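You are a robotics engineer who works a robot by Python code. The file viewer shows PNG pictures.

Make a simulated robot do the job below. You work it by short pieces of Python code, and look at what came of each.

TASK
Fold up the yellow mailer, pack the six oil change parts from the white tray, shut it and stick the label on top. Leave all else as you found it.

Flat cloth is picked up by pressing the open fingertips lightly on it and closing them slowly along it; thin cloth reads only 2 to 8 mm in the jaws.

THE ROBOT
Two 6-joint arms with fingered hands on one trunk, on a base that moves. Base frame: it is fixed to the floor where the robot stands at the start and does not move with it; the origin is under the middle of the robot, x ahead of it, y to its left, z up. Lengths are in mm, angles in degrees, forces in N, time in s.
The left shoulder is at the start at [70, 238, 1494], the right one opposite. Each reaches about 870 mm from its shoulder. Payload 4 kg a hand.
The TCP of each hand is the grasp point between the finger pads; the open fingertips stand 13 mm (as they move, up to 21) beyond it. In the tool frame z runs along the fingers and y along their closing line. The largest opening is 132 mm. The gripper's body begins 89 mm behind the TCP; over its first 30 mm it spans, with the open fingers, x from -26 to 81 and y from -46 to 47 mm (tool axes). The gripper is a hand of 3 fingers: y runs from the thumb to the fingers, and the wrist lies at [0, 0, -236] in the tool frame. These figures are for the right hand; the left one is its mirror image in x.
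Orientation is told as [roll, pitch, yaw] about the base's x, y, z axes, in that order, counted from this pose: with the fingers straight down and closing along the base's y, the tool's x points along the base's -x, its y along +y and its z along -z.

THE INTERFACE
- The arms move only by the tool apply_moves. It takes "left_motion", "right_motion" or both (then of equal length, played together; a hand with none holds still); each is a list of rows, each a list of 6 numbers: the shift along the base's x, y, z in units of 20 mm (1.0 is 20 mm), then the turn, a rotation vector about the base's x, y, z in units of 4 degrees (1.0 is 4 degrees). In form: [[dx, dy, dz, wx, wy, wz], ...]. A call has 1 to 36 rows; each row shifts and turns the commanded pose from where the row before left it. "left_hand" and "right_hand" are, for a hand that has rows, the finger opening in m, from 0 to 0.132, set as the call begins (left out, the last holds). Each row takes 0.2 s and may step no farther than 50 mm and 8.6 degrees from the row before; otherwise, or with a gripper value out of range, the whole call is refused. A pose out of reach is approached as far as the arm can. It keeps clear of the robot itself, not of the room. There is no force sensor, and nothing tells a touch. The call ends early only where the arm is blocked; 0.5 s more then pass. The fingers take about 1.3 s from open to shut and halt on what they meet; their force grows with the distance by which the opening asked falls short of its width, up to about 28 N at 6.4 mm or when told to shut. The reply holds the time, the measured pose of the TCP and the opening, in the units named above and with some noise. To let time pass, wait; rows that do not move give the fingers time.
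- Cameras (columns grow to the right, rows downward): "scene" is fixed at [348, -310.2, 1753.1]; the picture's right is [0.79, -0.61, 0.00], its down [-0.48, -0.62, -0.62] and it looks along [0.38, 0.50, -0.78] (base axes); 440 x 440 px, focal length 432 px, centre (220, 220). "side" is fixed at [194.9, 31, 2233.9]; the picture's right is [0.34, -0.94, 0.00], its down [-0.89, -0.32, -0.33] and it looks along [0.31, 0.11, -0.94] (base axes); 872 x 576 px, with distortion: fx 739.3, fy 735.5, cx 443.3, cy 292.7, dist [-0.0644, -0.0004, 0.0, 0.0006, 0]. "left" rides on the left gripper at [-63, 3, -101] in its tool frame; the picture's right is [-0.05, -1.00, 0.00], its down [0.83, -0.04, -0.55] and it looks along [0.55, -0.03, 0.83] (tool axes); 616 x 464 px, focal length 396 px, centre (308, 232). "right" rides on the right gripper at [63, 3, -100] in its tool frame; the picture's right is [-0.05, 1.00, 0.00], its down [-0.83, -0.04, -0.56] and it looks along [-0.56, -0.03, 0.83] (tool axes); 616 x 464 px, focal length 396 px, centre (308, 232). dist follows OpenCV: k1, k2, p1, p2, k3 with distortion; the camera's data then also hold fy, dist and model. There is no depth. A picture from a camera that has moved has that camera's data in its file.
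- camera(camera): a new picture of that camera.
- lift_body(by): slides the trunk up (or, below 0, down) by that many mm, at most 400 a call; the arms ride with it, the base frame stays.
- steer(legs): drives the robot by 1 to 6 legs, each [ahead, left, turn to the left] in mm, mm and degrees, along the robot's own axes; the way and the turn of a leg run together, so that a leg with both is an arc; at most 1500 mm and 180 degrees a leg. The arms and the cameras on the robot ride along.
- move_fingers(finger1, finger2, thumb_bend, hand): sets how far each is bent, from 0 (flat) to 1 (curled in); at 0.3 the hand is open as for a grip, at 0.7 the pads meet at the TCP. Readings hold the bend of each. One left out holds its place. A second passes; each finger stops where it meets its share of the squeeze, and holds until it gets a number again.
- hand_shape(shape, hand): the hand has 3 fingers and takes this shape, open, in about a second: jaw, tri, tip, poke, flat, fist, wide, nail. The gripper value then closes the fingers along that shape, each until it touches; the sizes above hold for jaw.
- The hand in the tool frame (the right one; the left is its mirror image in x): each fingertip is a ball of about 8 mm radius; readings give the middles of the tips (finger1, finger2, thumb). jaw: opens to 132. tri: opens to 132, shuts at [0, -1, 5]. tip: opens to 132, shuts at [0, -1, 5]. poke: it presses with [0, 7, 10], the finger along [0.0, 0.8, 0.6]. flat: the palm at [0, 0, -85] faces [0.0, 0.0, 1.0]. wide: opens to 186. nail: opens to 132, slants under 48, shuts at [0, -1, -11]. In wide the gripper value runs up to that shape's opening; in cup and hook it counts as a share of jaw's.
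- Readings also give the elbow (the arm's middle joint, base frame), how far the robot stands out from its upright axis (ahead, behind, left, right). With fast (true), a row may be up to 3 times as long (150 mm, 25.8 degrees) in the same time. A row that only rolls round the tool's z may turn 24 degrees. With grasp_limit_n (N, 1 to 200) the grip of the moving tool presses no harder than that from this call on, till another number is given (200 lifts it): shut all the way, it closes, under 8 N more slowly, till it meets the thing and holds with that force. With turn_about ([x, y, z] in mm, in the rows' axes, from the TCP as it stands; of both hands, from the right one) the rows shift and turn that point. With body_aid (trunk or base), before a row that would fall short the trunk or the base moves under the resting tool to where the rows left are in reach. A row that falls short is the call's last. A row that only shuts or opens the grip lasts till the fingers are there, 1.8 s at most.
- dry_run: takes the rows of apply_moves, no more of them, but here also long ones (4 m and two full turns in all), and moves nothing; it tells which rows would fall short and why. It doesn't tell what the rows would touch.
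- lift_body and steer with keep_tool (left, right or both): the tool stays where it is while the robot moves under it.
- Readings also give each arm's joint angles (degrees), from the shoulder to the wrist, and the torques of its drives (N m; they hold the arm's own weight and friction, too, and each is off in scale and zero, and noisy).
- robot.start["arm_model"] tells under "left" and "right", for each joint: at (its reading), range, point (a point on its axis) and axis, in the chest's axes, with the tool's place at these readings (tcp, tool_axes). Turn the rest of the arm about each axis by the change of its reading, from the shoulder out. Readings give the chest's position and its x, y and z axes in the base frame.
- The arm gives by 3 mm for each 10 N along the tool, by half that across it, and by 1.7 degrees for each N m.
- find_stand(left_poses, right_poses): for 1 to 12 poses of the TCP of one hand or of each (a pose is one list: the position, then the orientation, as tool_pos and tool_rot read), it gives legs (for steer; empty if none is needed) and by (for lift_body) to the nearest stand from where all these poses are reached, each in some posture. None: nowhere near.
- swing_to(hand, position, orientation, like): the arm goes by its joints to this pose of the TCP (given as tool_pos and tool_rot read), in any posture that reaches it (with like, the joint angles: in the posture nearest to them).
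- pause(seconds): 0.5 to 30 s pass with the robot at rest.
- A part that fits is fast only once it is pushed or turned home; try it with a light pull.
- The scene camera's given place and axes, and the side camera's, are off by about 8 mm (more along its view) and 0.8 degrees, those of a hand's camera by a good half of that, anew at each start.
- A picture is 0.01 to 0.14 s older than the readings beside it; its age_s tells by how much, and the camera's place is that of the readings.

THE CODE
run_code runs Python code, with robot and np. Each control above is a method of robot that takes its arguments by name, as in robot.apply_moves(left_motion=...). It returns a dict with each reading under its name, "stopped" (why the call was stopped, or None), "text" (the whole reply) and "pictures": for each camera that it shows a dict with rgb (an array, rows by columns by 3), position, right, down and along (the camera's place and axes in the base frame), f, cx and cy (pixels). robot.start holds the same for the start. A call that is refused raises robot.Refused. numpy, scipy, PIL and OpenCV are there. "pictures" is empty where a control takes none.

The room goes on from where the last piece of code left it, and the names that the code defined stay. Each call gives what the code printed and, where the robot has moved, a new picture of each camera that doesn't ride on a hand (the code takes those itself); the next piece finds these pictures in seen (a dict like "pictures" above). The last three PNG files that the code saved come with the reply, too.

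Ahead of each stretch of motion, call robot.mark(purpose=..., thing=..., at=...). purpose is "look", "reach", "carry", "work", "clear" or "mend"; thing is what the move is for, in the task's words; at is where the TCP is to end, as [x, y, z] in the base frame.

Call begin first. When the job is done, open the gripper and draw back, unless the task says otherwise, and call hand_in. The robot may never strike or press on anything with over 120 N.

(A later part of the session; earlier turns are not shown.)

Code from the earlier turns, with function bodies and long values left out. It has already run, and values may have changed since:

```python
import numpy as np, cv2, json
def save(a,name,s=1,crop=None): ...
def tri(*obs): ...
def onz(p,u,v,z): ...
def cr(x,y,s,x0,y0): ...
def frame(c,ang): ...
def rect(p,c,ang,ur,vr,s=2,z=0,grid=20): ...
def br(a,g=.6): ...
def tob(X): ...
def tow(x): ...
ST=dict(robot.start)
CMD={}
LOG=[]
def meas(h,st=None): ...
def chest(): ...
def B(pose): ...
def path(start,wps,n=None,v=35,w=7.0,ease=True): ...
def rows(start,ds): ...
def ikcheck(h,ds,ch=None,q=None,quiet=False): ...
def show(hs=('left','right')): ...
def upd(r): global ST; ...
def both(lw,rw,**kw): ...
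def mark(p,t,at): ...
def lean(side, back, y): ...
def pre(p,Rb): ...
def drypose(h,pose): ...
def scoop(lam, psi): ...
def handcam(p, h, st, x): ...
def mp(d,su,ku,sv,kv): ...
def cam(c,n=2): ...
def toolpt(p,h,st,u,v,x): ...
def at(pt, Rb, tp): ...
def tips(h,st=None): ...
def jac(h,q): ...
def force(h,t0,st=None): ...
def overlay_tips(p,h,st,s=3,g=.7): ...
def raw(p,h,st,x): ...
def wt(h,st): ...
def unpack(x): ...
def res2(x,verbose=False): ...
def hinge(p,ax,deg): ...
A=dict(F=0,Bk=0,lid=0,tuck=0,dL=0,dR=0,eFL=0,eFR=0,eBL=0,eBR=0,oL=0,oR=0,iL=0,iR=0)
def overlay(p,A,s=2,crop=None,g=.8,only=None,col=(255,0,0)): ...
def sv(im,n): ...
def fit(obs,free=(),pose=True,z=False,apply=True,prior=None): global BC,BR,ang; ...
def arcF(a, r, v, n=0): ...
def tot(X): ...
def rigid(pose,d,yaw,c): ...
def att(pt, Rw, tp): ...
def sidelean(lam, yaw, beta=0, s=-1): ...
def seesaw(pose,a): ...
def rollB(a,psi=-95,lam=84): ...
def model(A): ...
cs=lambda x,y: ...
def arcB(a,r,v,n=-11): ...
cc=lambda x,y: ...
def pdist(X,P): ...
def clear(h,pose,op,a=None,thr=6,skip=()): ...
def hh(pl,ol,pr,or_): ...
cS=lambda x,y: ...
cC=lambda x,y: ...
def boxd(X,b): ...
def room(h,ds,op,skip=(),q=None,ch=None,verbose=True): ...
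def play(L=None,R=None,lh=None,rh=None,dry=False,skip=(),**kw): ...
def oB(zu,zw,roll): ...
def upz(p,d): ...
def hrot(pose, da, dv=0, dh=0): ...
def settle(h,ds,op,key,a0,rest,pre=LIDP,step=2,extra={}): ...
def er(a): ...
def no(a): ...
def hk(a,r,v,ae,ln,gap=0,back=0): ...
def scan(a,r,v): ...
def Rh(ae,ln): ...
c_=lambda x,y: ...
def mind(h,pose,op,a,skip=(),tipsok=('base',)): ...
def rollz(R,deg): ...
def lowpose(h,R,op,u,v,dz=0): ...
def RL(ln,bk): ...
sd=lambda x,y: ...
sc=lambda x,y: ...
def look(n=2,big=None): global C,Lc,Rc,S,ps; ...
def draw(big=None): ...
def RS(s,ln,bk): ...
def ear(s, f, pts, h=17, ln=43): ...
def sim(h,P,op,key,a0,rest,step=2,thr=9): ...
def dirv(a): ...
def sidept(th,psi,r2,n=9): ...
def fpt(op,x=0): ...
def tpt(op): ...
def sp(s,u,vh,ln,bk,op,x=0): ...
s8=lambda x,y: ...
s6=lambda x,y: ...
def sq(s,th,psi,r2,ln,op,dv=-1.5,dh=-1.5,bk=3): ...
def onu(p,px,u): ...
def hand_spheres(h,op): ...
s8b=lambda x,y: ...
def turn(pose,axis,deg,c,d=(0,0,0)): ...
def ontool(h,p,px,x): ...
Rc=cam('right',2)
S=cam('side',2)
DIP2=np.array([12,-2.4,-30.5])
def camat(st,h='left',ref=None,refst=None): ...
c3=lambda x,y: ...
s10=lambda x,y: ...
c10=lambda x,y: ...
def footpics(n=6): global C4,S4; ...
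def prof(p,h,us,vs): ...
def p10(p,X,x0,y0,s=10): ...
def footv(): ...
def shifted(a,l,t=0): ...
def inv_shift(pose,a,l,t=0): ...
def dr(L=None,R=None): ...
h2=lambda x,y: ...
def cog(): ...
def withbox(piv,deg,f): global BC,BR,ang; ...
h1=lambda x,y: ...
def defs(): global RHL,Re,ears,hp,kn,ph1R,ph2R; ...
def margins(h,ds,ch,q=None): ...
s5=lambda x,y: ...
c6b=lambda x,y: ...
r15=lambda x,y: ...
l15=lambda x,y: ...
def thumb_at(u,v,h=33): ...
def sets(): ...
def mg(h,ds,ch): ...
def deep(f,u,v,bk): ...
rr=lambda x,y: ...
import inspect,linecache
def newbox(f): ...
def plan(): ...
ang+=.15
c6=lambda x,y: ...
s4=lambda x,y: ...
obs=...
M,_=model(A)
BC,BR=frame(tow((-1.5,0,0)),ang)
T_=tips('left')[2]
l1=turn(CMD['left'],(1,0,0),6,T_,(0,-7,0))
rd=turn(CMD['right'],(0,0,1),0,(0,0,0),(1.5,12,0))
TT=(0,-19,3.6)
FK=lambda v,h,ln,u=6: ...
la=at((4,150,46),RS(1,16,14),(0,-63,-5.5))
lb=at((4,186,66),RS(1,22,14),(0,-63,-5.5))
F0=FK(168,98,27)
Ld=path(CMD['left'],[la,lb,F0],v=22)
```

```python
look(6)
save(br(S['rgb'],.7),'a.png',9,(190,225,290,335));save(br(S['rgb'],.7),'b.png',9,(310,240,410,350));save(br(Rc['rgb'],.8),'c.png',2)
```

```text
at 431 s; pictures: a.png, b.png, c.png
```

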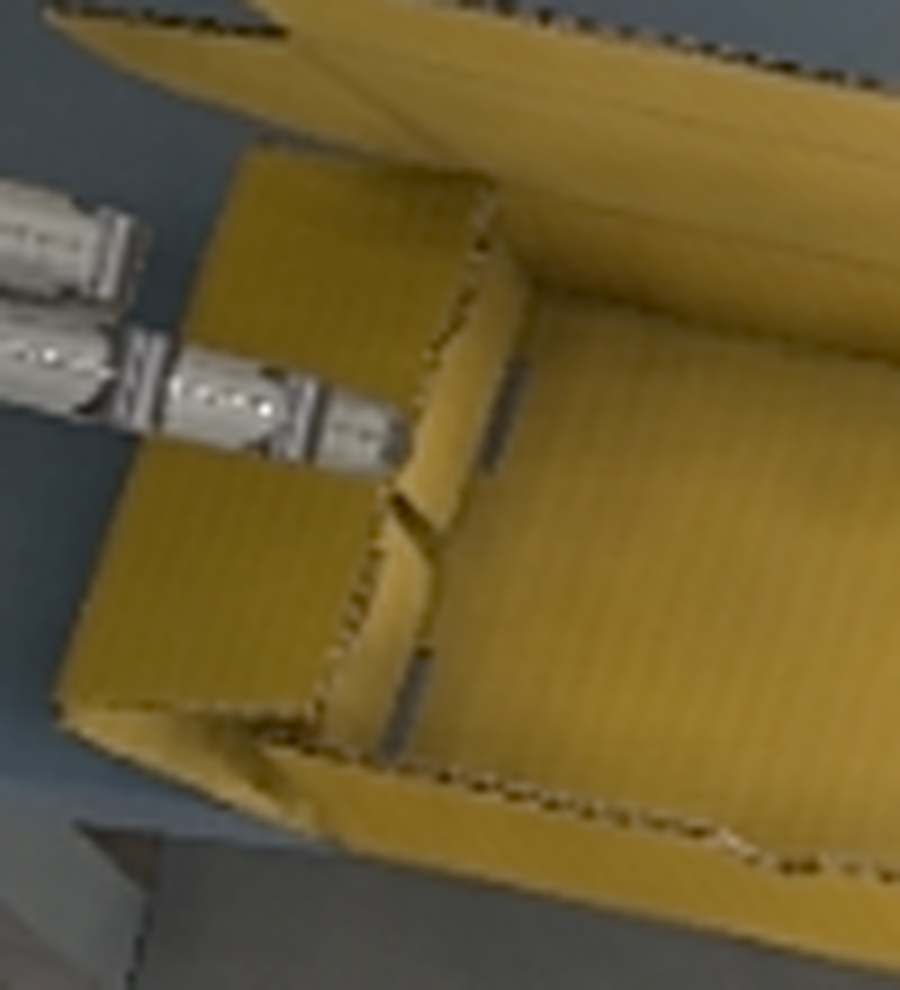

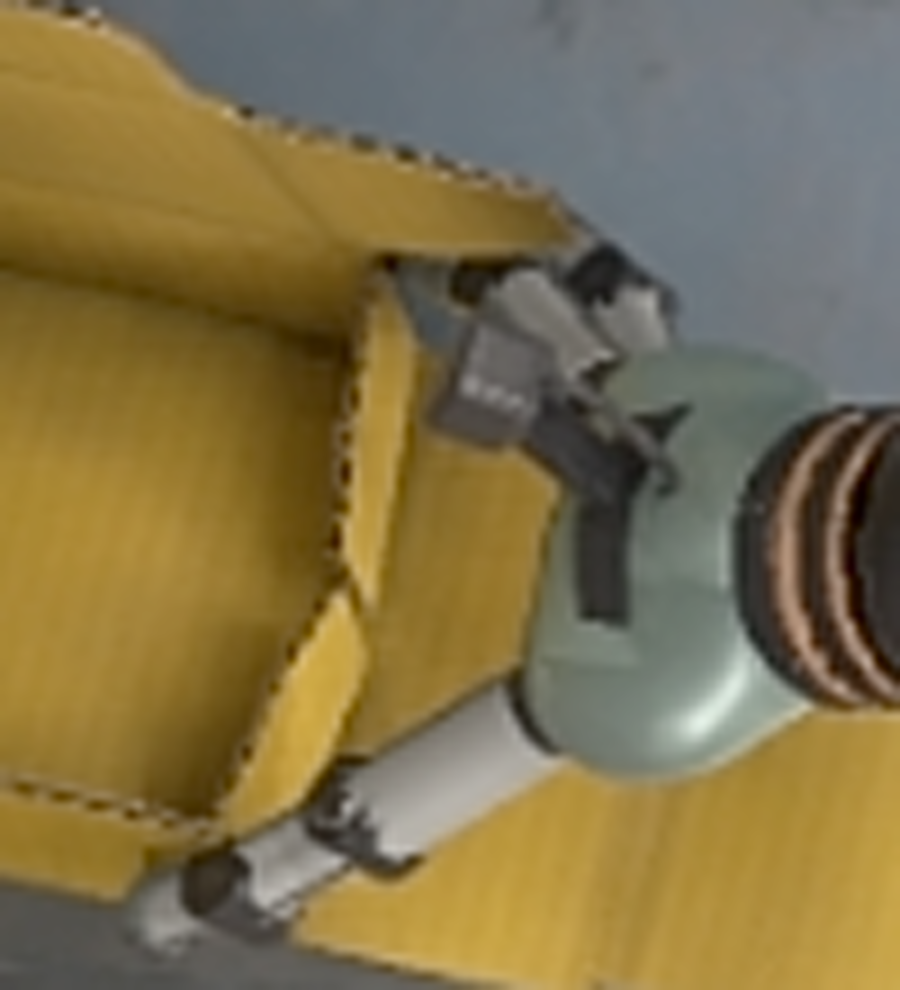

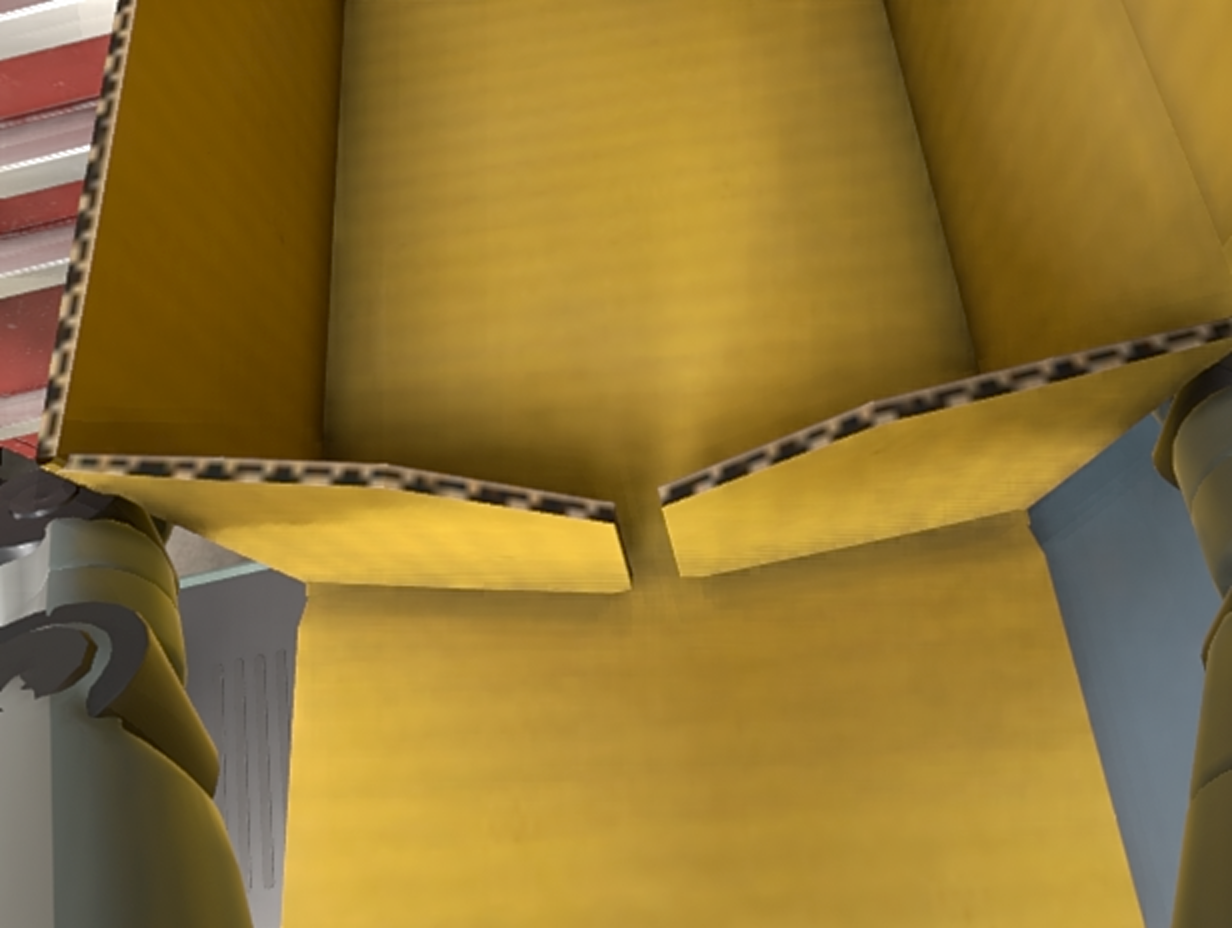

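```python
a9=lambda x,y:cr(x,y,9,190,225);b9=lambda x,y:cr(x,y,9,310,240);r2_=lambda x,y:cr(x,y,2,0,0)
print('gap side',np.round(tob(onz(S,b9(380,262),BC[2]+68.5)),1),np.round(tob(onz(S,b9(217,828),BC[2]+68.5)),1),np.round(tob(onz(S,a9(262,738),BC[2]+68.5)),1))
obs=[(S,'iR',(-60.6,-254),sd(794,467)),(S,'oR',(-67.5,-182.9),sd(681,454)),(S,'F',(-136.2,-110.3),b9(217,828)),(S,'F',(-136.2,110.3),a9(262,738)),(S,'Bk',(136.2,-110.3),b9(380,262)),(S,'oL',(-67.5,182.9),a9(56,712)),(S,'base',(-66.7,112.8),a9(330,842)),(S,'base',(35.1,106.7),a9(508,415)),(S,'dL',(237.6,162),a9(45,12)),(S,'iL',(60.6,254),a9(493,185)),(S,'iL',(-60.6,254),a9(318,712)),
(Rc,'base',(-66.7,-112.8),r2_(303,598)),(Rc,'base',(66.7,-112.8),r2_(1032,525)),(Rc,'F',(-136.2,-110.3),r2_(50,461)),(Rc,'eFR',(-117.7,-172.4),r2_(614,512)),(Rc,'eBR',(117.7,-172.4),r2_(661,495))]
fit(obs,free=('F','Bk','lid','oL','iL','eFR','eBR'))
print(tips('right'),tips('left'));M,_=model(A);print(M['oL'].round(),M['iL'].round())
```

```text
Traceback (most recent call last):
  File "code217", line 2, in <module>
    print('gap side',np.round(tob(onz(S,b9(380,262),BC[2]+68.5)),1),np.round(tob(onz(S,b9(217,828),BC[2]+68.5)),1),np.round(tob(onz(S,a9(262,738),BC[2]+68.5)),1))
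                                  ~~~^^^^^^^^^^^^^^^^^^^^^^^^^^
TypeError: onz() missing 1 required positional argument: 'z'
at 431 s; pictures: none, as the robot has not moved
```

```python
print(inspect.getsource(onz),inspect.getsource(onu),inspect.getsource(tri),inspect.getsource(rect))
def onh(p,px,h): return tob(onz(p,px[0],px[1],BC[2]+h))
print('gap side',onh(S,b9(380,262),68.5),onh(S,b9(217,828),68.5),onh(S,a9(262,738),68.5))
obs=[(S,'iR',(-60.6,-254),sd(794,467)),(S,'oR',(-67.5,-182.9),sd(681,454)),(S,'F',(-136.2,-110.3),b9(217,828)),(S,'F',(-136.2,110.3),a9(262,738)),(S,'Bk',(136.2,-110.3),b9(380,262)),(S,'oL',(-67.5,182.9),a9(56,712)),(S,'base',(-66.7,112.8),a9(330,842)),(S,'base',(35.1,106.7),a9(508,415)),(S,'dL',(237.6,162),a9(45,12)),(S,'iL',(60.6,254),a9(493,185)),(S,'iL',(-60.6,254),a9(318,712)),
(Rc,'base',(-66.7,-112.8),r2_(303,598)),(Rc,'base',(66.7,-112.8),r2_(1032,525)),(Rc,'F',(-136.2,-110.3),r2_(50,461)),(Rc,'eFR',(-117.7,-172.4),r2_(614,512)),(Rc,'eBR',(117.7,-172.4),r2_(661,495))]
fit(obs,free=('F','Bk','lid','oL','iL','eFR','eBR'))
print(tips('right'),tips('left'));M,_=model(A);print(M['oL'].round(),M['iL'].round())
```

```text
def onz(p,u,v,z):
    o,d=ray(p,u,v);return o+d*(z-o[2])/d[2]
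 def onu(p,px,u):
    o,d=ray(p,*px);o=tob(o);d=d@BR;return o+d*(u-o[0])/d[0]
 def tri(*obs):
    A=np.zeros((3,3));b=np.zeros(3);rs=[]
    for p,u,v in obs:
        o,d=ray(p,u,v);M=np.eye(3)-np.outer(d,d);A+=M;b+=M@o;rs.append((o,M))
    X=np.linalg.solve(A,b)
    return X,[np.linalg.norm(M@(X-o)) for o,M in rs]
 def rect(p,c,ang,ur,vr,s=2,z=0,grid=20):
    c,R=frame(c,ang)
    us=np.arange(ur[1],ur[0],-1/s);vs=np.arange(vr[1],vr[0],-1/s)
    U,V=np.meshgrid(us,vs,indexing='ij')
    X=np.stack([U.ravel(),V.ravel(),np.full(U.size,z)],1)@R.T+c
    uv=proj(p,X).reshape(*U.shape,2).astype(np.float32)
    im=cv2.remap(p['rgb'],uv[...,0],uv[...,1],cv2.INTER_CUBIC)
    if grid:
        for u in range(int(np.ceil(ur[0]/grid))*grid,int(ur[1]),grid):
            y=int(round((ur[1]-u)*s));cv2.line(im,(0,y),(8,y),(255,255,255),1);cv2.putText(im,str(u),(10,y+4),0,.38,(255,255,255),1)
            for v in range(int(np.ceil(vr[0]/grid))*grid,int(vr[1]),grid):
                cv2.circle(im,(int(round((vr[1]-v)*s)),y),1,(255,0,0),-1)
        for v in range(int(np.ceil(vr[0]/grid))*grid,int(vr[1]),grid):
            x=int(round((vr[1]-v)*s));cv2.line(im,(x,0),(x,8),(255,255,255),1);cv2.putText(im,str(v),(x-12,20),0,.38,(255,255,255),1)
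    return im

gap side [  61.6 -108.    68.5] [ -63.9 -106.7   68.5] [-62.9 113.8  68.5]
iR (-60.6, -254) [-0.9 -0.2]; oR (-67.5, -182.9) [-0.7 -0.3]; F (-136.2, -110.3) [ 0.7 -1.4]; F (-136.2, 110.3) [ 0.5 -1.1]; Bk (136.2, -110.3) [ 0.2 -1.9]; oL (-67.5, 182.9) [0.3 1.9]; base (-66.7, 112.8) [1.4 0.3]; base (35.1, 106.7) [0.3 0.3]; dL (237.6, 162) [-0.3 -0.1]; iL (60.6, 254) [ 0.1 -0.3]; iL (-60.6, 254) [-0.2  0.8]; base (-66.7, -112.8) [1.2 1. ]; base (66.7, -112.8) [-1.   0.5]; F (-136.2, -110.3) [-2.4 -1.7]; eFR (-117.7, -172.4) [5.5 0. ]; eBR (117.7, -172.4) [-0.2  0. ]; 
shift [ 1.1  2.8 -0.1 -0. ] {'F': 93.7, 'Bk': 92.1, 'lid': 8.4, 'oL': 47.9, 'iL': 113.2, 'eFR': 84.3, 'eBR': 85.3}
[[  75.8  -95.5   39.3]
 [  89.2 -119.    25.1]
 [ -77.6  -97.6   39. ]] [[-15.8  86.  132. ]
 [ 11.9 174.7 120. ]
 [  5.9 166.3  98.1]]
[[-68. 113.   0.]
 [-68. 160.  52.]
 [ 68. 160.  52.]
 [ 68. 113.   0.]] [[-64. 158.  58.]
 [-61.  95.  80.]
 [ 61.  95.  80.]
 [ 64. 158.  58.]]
at 431 s; pictures: none, as the robot has not moved
```

```python
A.update(F=92,Bk=92)
wp=[FK(175,70,27),(*FK(174,46,27),14),(*FK(160,38,27),12)]+[(*FK(v,h,27),12) for v,h in((149,45),(139,51),(128,55),(114,57.5))]
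Ld=path(CMD['left'],wp,v=18)
print(margins('left',Ld,chest()))
if play(L=Ld,dry=True):
    mark('work','left side wall of the mailer',Ld[-1][0])
    play(L=Ld)
    A.update(oL=90,iL=112);show();print(tips('left'),ST['left_fingertips'],tips('right'));look(3)
```

```text
[np.float64(25.7), np.float64(25.7), np.float64(25.1), np.float64(24.4), np.float64(22.8), np.float64(21.7), np.float64(20.5), np.float64(19.2), np.float64(17.6), np.float64(16.7)]
left room {}
left rows 10 ik err 0.0 margin 17 maxstep 4 end q [   6.    7.    0.   85.   36.  -82. -102.] []
every row is in reach

left box pos [  1.4 101.5  70. ] meas-cmd [-1.7  3.   1.2] rot dev [ 0.  -0.2  0.1] w 85.2 fingers q [4.9, 7.9, 0.0, 86.6, 36.0, -81.8, -102.0] tq [8.23, -1.2, -0.16, 6.75, 1.28, -0.28, 0.03]
right box pos [  -0.2 -105.7   36.3] meas-cmd [-0.3 -1.9 -0.7] rot dev [-0.2 -0.  -0.1] w 139.6 fingers q [7.5, -2.6, 0.0, 65.5, 53.6, -73.8, -5.3] tq [8.37, -3.99, 0.02, 5.3, 1.07, -0.15, -0.08]
[[-17.6  30.6  97.3]
 [  5.9 141.3 101.9]
 [  4.9 121.   56.5]] [[-11.9, 77.4, 3.5], [12.2, -22.4, -44.3], [0.1, -23.6, 3.9]] [[  76.1  -98.3   39.2]
 [  89.5 -121.7   24.7]
 [ -78.5  -99.4   40.3]]
at 433 s; pictures: scene, side, a.png, b.png, c.png
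```

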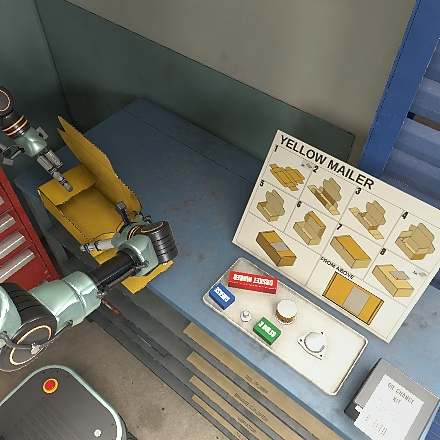

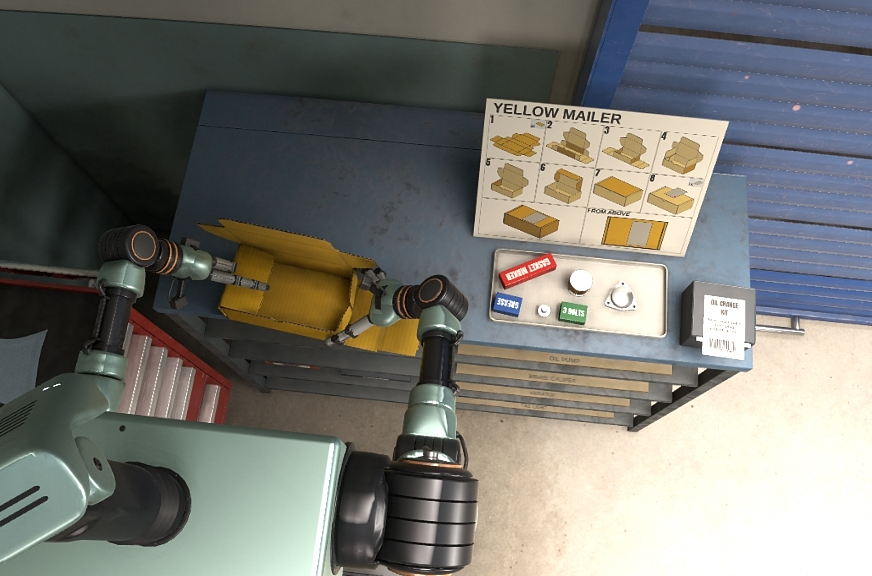

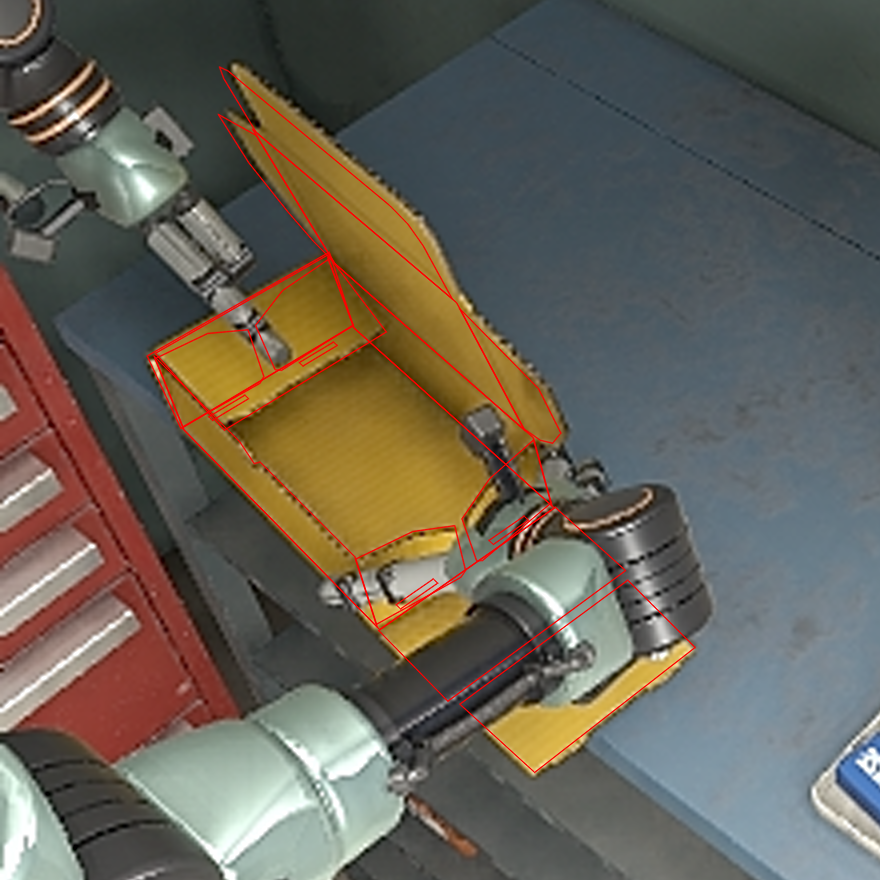

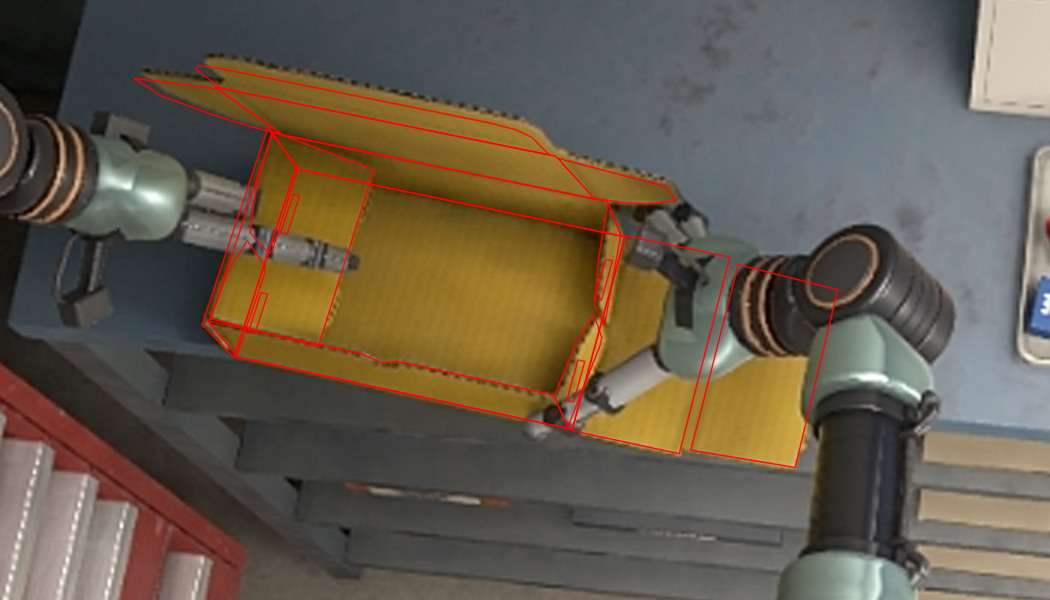

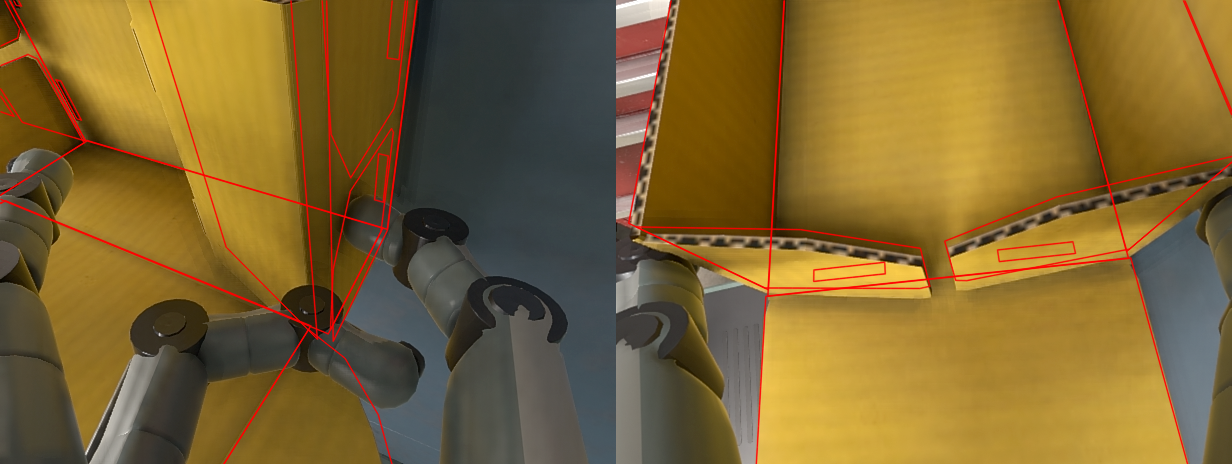

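```python
BC,BR=frame(tow((0,-3.5,0)),ang)
mark('work','left inner wall of the mailer',CMD['left'][0])
r=upd(robot.move_fingers(finger1=0.67,hand='left'));print(ST['left_fingertips'])
g1=turn(CMD['left'],(1,0,0),0,(0,0,0),(0,-5,0))
play(L=path(CMD['left'],[g1],n=3))
A.update(oL=90,iL=118);show();print(tips('left'),ST['left_fingertips'],tips('right'));look(3)
```

```text
[[-12.1, 23.4, 9.5], [12.2, -22.4, -44.3], [-0.6, -23.2, 4.7]]
left box pos [  3.5 102.1  69.4] meas-cmd [0.3 5.  0.6] rot dev [ 0.  -0.1  0.1] w 26.8 fingers q [4.9, 7.2, 0.0, 86.7, 35.2, -81.8, -102.0] tq [6.79, -2.09, -0.1, 6.53, 1.5, -0.44, 0.03]
right box pos [  -0.1 -103.2   36.1] meas-cmd [-0.2 -2.9 -0.9] rot dev [-0.3  0.  -0. ] w 140.5 fingers q [7.5, -2.4, 0.0, 65.5, 53.7, -73.9, -5.4] tq [9.17, -5.43, -0.12, 4.85, 1.18, -0.18, -0.05]
[[ -9.   86.   67.3]
 [  8.  141.8 101.3]
 [  7.6 122.2  54. ]] [[-12.6, 14.8, 6.2], [12.2, -22.4, -44.3], [0.3, -25.1, 5.4]] [[  78.4  -96.3   38.5]
 [  89.7 -119.1   24.4]
 [ -78.4  -97.    40.2]]
at 436 s; pictures: scene, side, a.png, b.png, c.png
```

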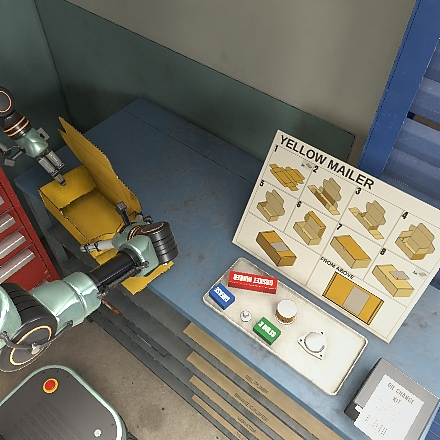

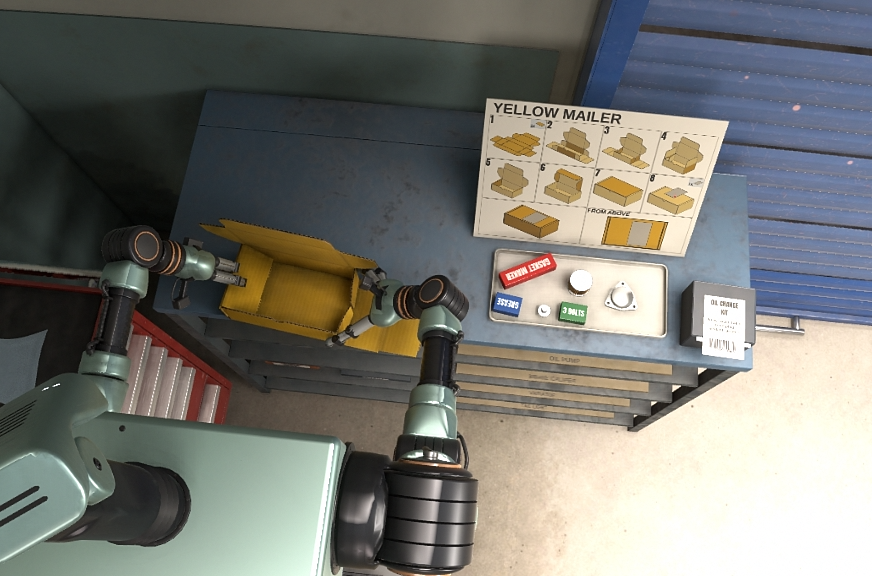

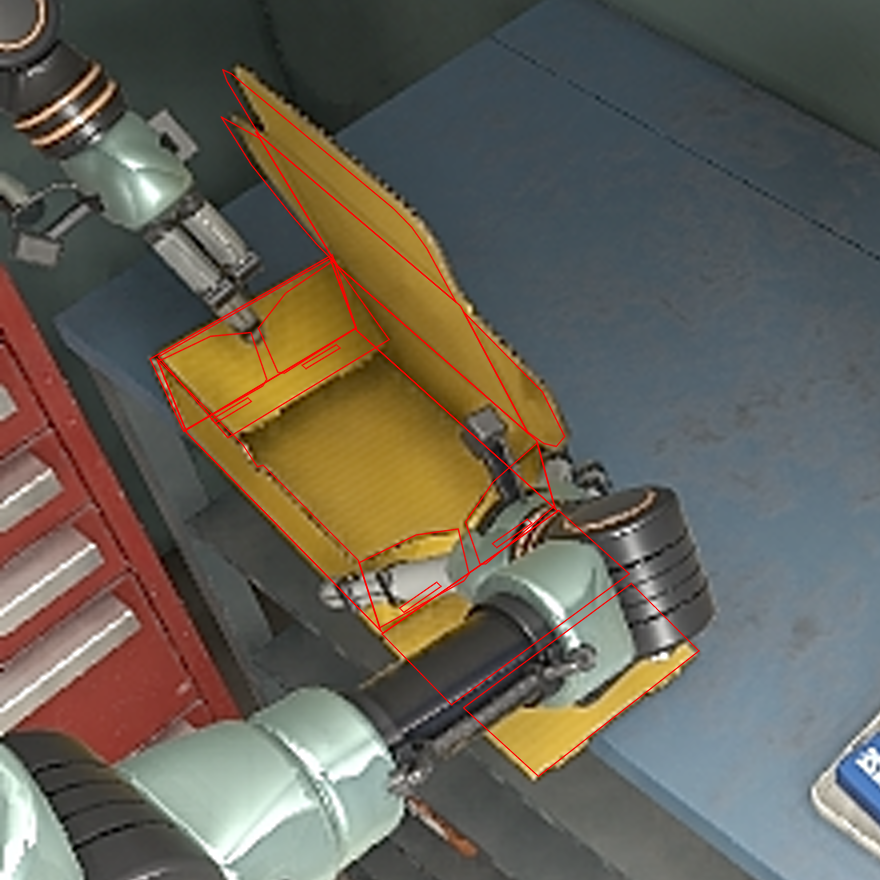

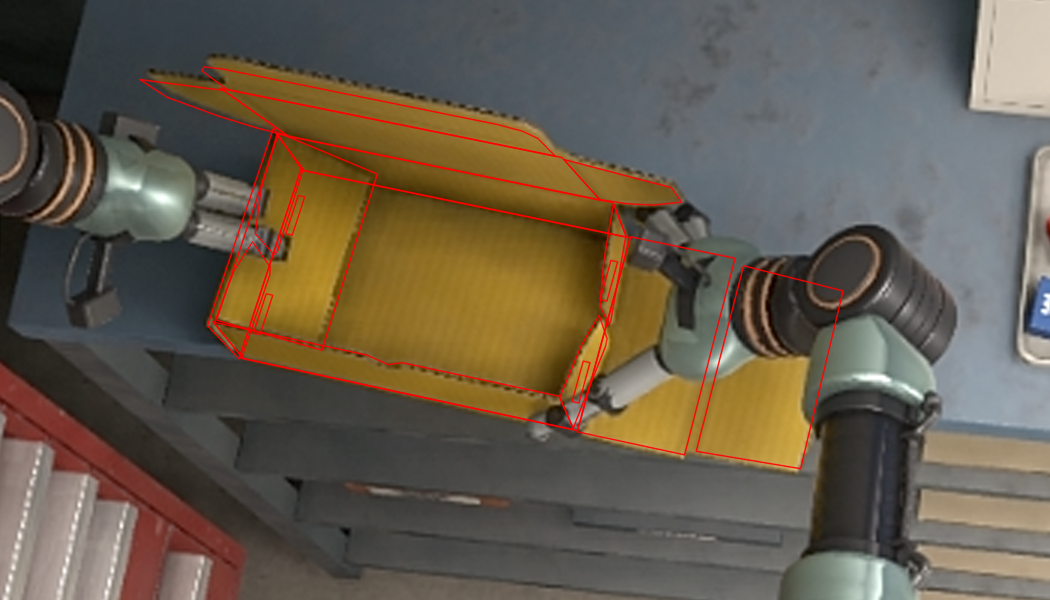

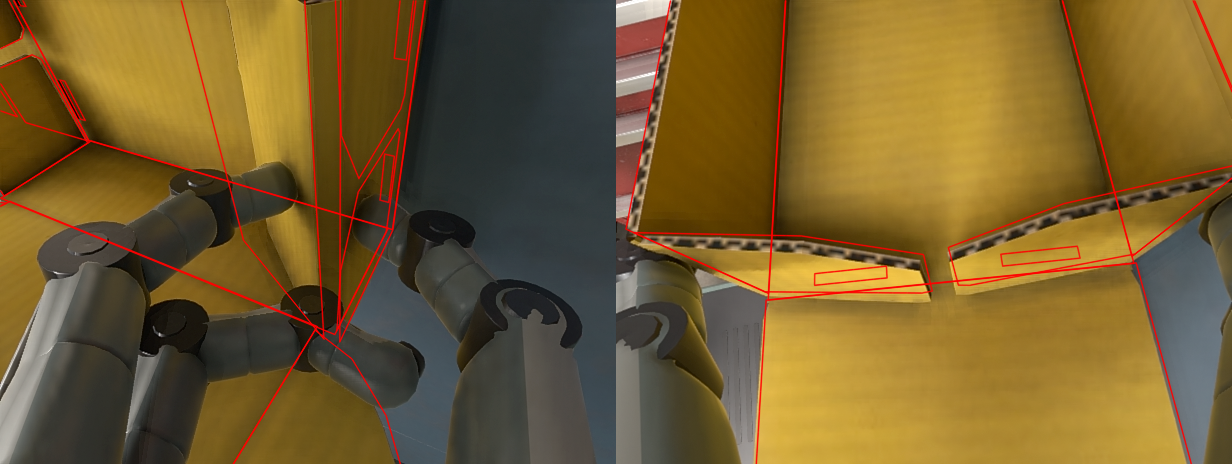

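```python
Rq=RS(1,16,14);d_=Rq@(np.array(DIP2)-np.array((0,-25,5.4)));print(d_)
h1=at((7,117.5,84-d_[2]),Rq,(0,-25,5.4));p,R=B(h1);print('knuckle',p+R@np.array(DIP2),'f1',p+R@np.array((-12.6,14.8,6.2)),margins('left',[h1],chest()))
Ld=path(CMD['left'],[h1],n=5)
play(L=Ld)
A.update(oL=90,iL=150);show();print(tips('left'),ST['left_fingertips'],tips('right'));p,R=B(meas('left'));print('knuckle',p+R@np.array(DIP2));look(3)
```

```text
[  1.8 -12.2  42.3]
knuckle [  8.8 105.3  84. ] f1 [-7.6 78.9 48.2] [np.float64(9.3)]
left box pos [ 3.6 99.4 57. ] meas-cmd [-0.5  4.6  3.8] rot dev [ 0.2 -0.6 -0. ] w 17.4 fingers q [3.3, 0.5, 0.0, 89.5, 17.6, -80.4, -99.7] tq [3.87, -3.56, -0.11, 3.61, 1.19, -0.54, 0.02]
right box pos [  -0.6 -103.1   36. ] meas-cmd [-0.7 -2.9 -1. ] rot dev [-0.3  0.  -0. ] w 140.8 fingers q [7.6, -2.5, 0.0, 65.3, 53.7, -73.8, -5.4] tq [8.98, -5.21, -0.08, 5.25, 1.1, -0.05, -0.05]
[[ -8.2  92.4  55.4]
 [  6.2 132.7  95.7]
 [  5.4 121.8  47.3]] [[-11.9, 7.1, 0.5], [12.2, -22.4, -44.3], [-0.8, -24.2, 3.6]] [[  77.9  -96.3   38.4]
 [  89.2 -119.1   24.3]
 [ -79.5  -97.2   39.3]]
knuckle [  8.  109.8  87.9]
at 438 s; pictures: scene, side, a.png, b.png, c.png
```

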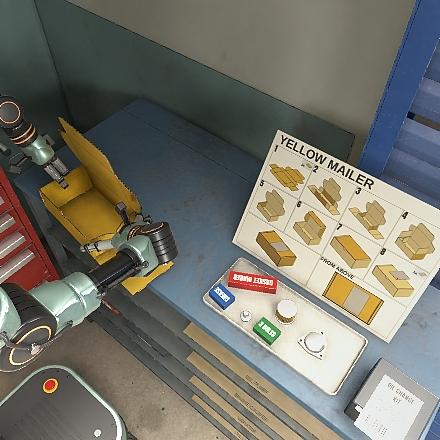

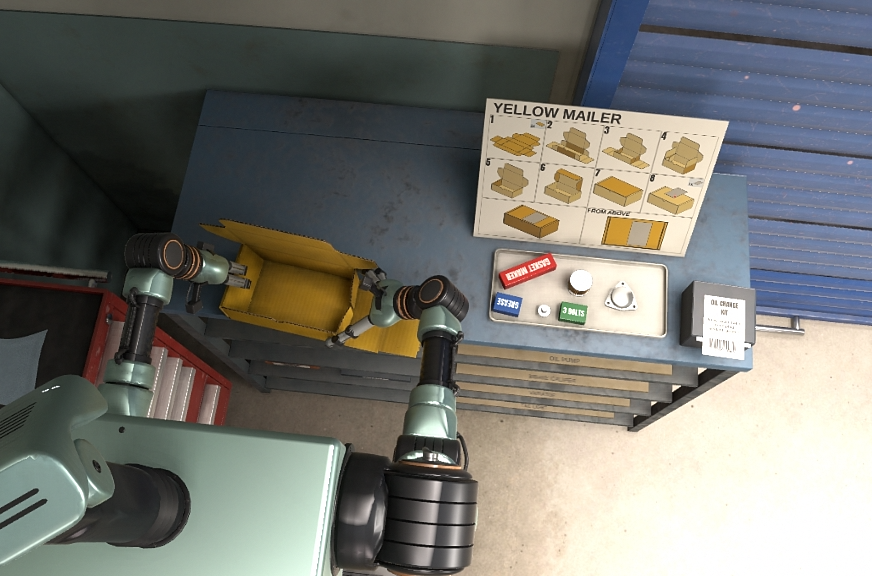

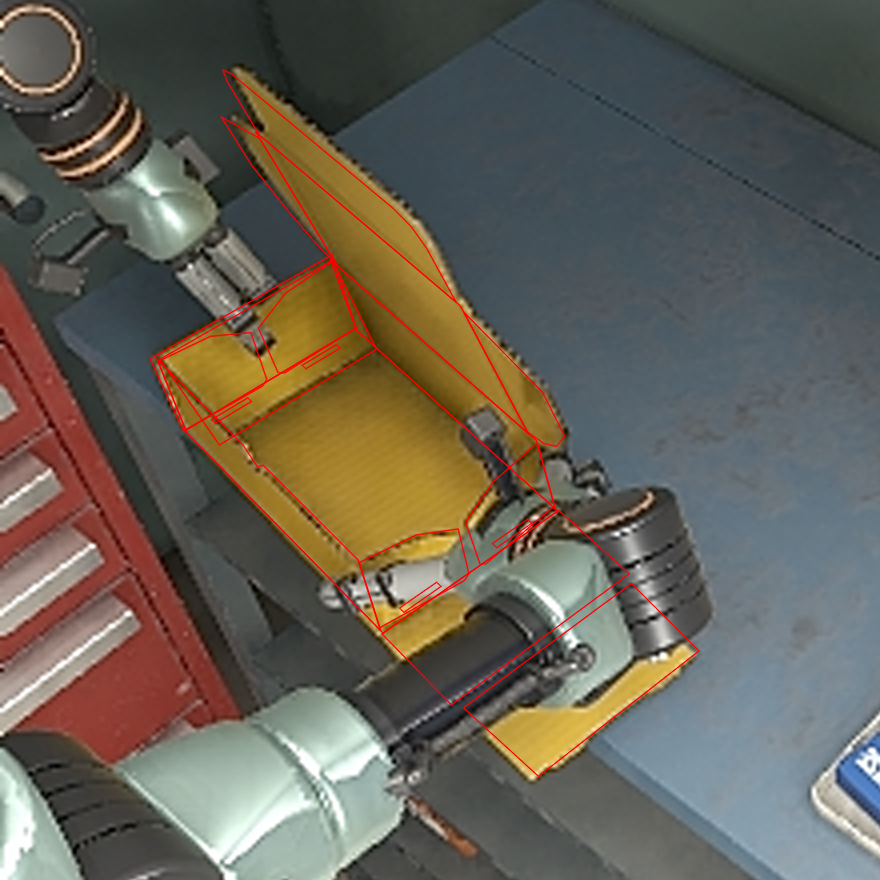

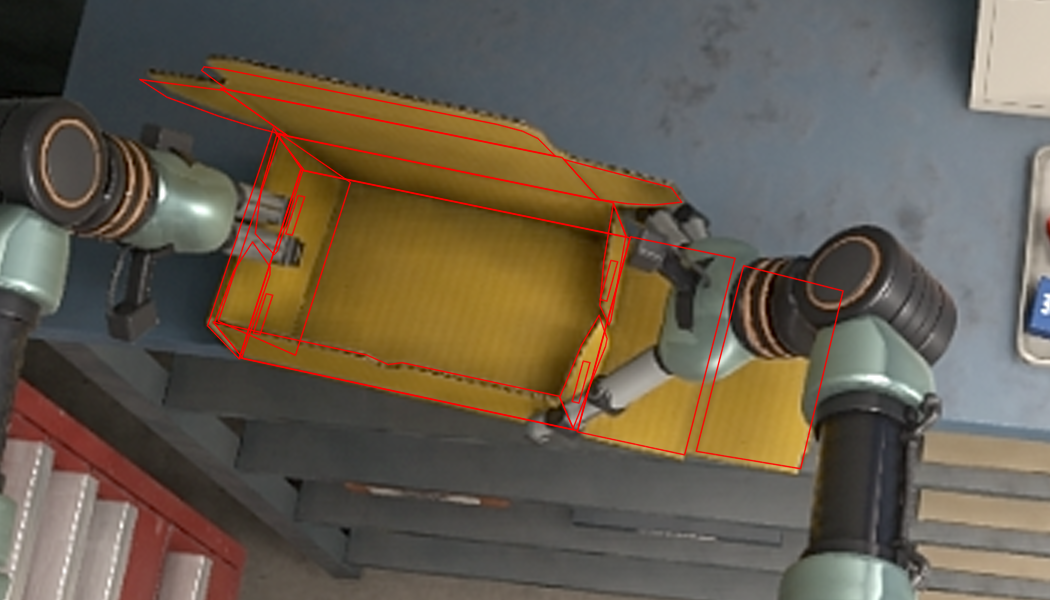

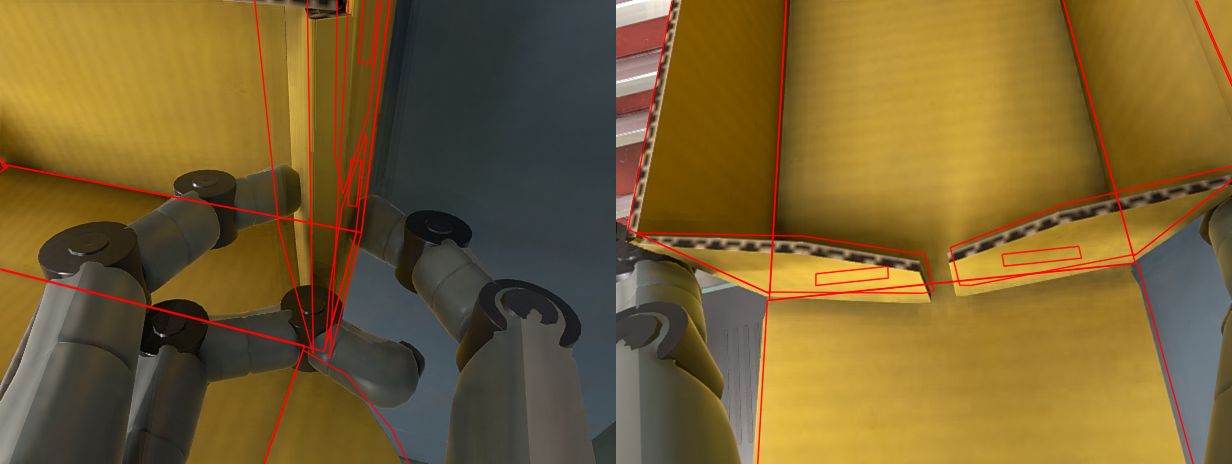

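```python
r=upd(robot.move_fingers(finger1=0.9,hand='left'));print(ST['left_fingertips'],tips('left'))
h2=turn(h1,(1,0,0),0,(0,0,0),(0,1.5,-6))
play(L=path(CMD['left'],[h2],n=3))
A.update(oL=90,iL=178);tl0=np.array(LOG[-8]['left_joint torques']);footpics(5);footv();print(tips('right'))
```

```text
[[-12.2, -0.2, -1.8], [12.2, -22.4, -44.3], [-0.8, -24.2, 3.6]] [[ -8.2  99.6  54.5]
 [  6.5 132.2  94.7]
 [  5.7 121.4  46.2]]
left box pos [ 4.9 98.9 53.8] meas-cmd [0.8 2.5 6.6] rot dev [ 0.2 -0.6  0.1] w 12.6 fingers q [3.5, 0.4, 0.0, 88.4, 17.6, -79.5, -99.9] tq [4.69, -2.23, -0.13, 2.83, 0.78, -0.43, -0.07]
[[ -7.4  99.9  53.2]
 [  7.4 132.1  92.5]
 [  6.6 121.2  44.1]] [0.75, 1.0, 0.39] [[-12.0, -0.4, -2.7], [12.2, -22.4, -44.3], [-0.8, -24.2, 3.6]] [-2.2  7.3 10.8]
knuckle [  9.2 109.2  84.7]
[ 92.   93.5  95.   96.5  98.   99.5 101.  102.5 104.  105.5 107.  108.5 110.  111.5 113.  114.5]
side  [ 78  75  72  71  70  67  64  61  58  59  79  99 102 103 104 105] [47 45 45 45 45 45 42 38 37 44 53 55 57 62 66 69]
scene [ 87  84  81  78  78  78  77  75  71  63  57  61  80 104 116 117]
side right slot centre -103.32465039747417
scene right slot centre -111.7807920744387
[[  77.9  -96.3   38.6]
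 [  89.2 -119.1   24.5]
 [ -79.5  -97.2   39.5]]
at 440 s; pictures: scene, side, a.png, b.png, c.png
```

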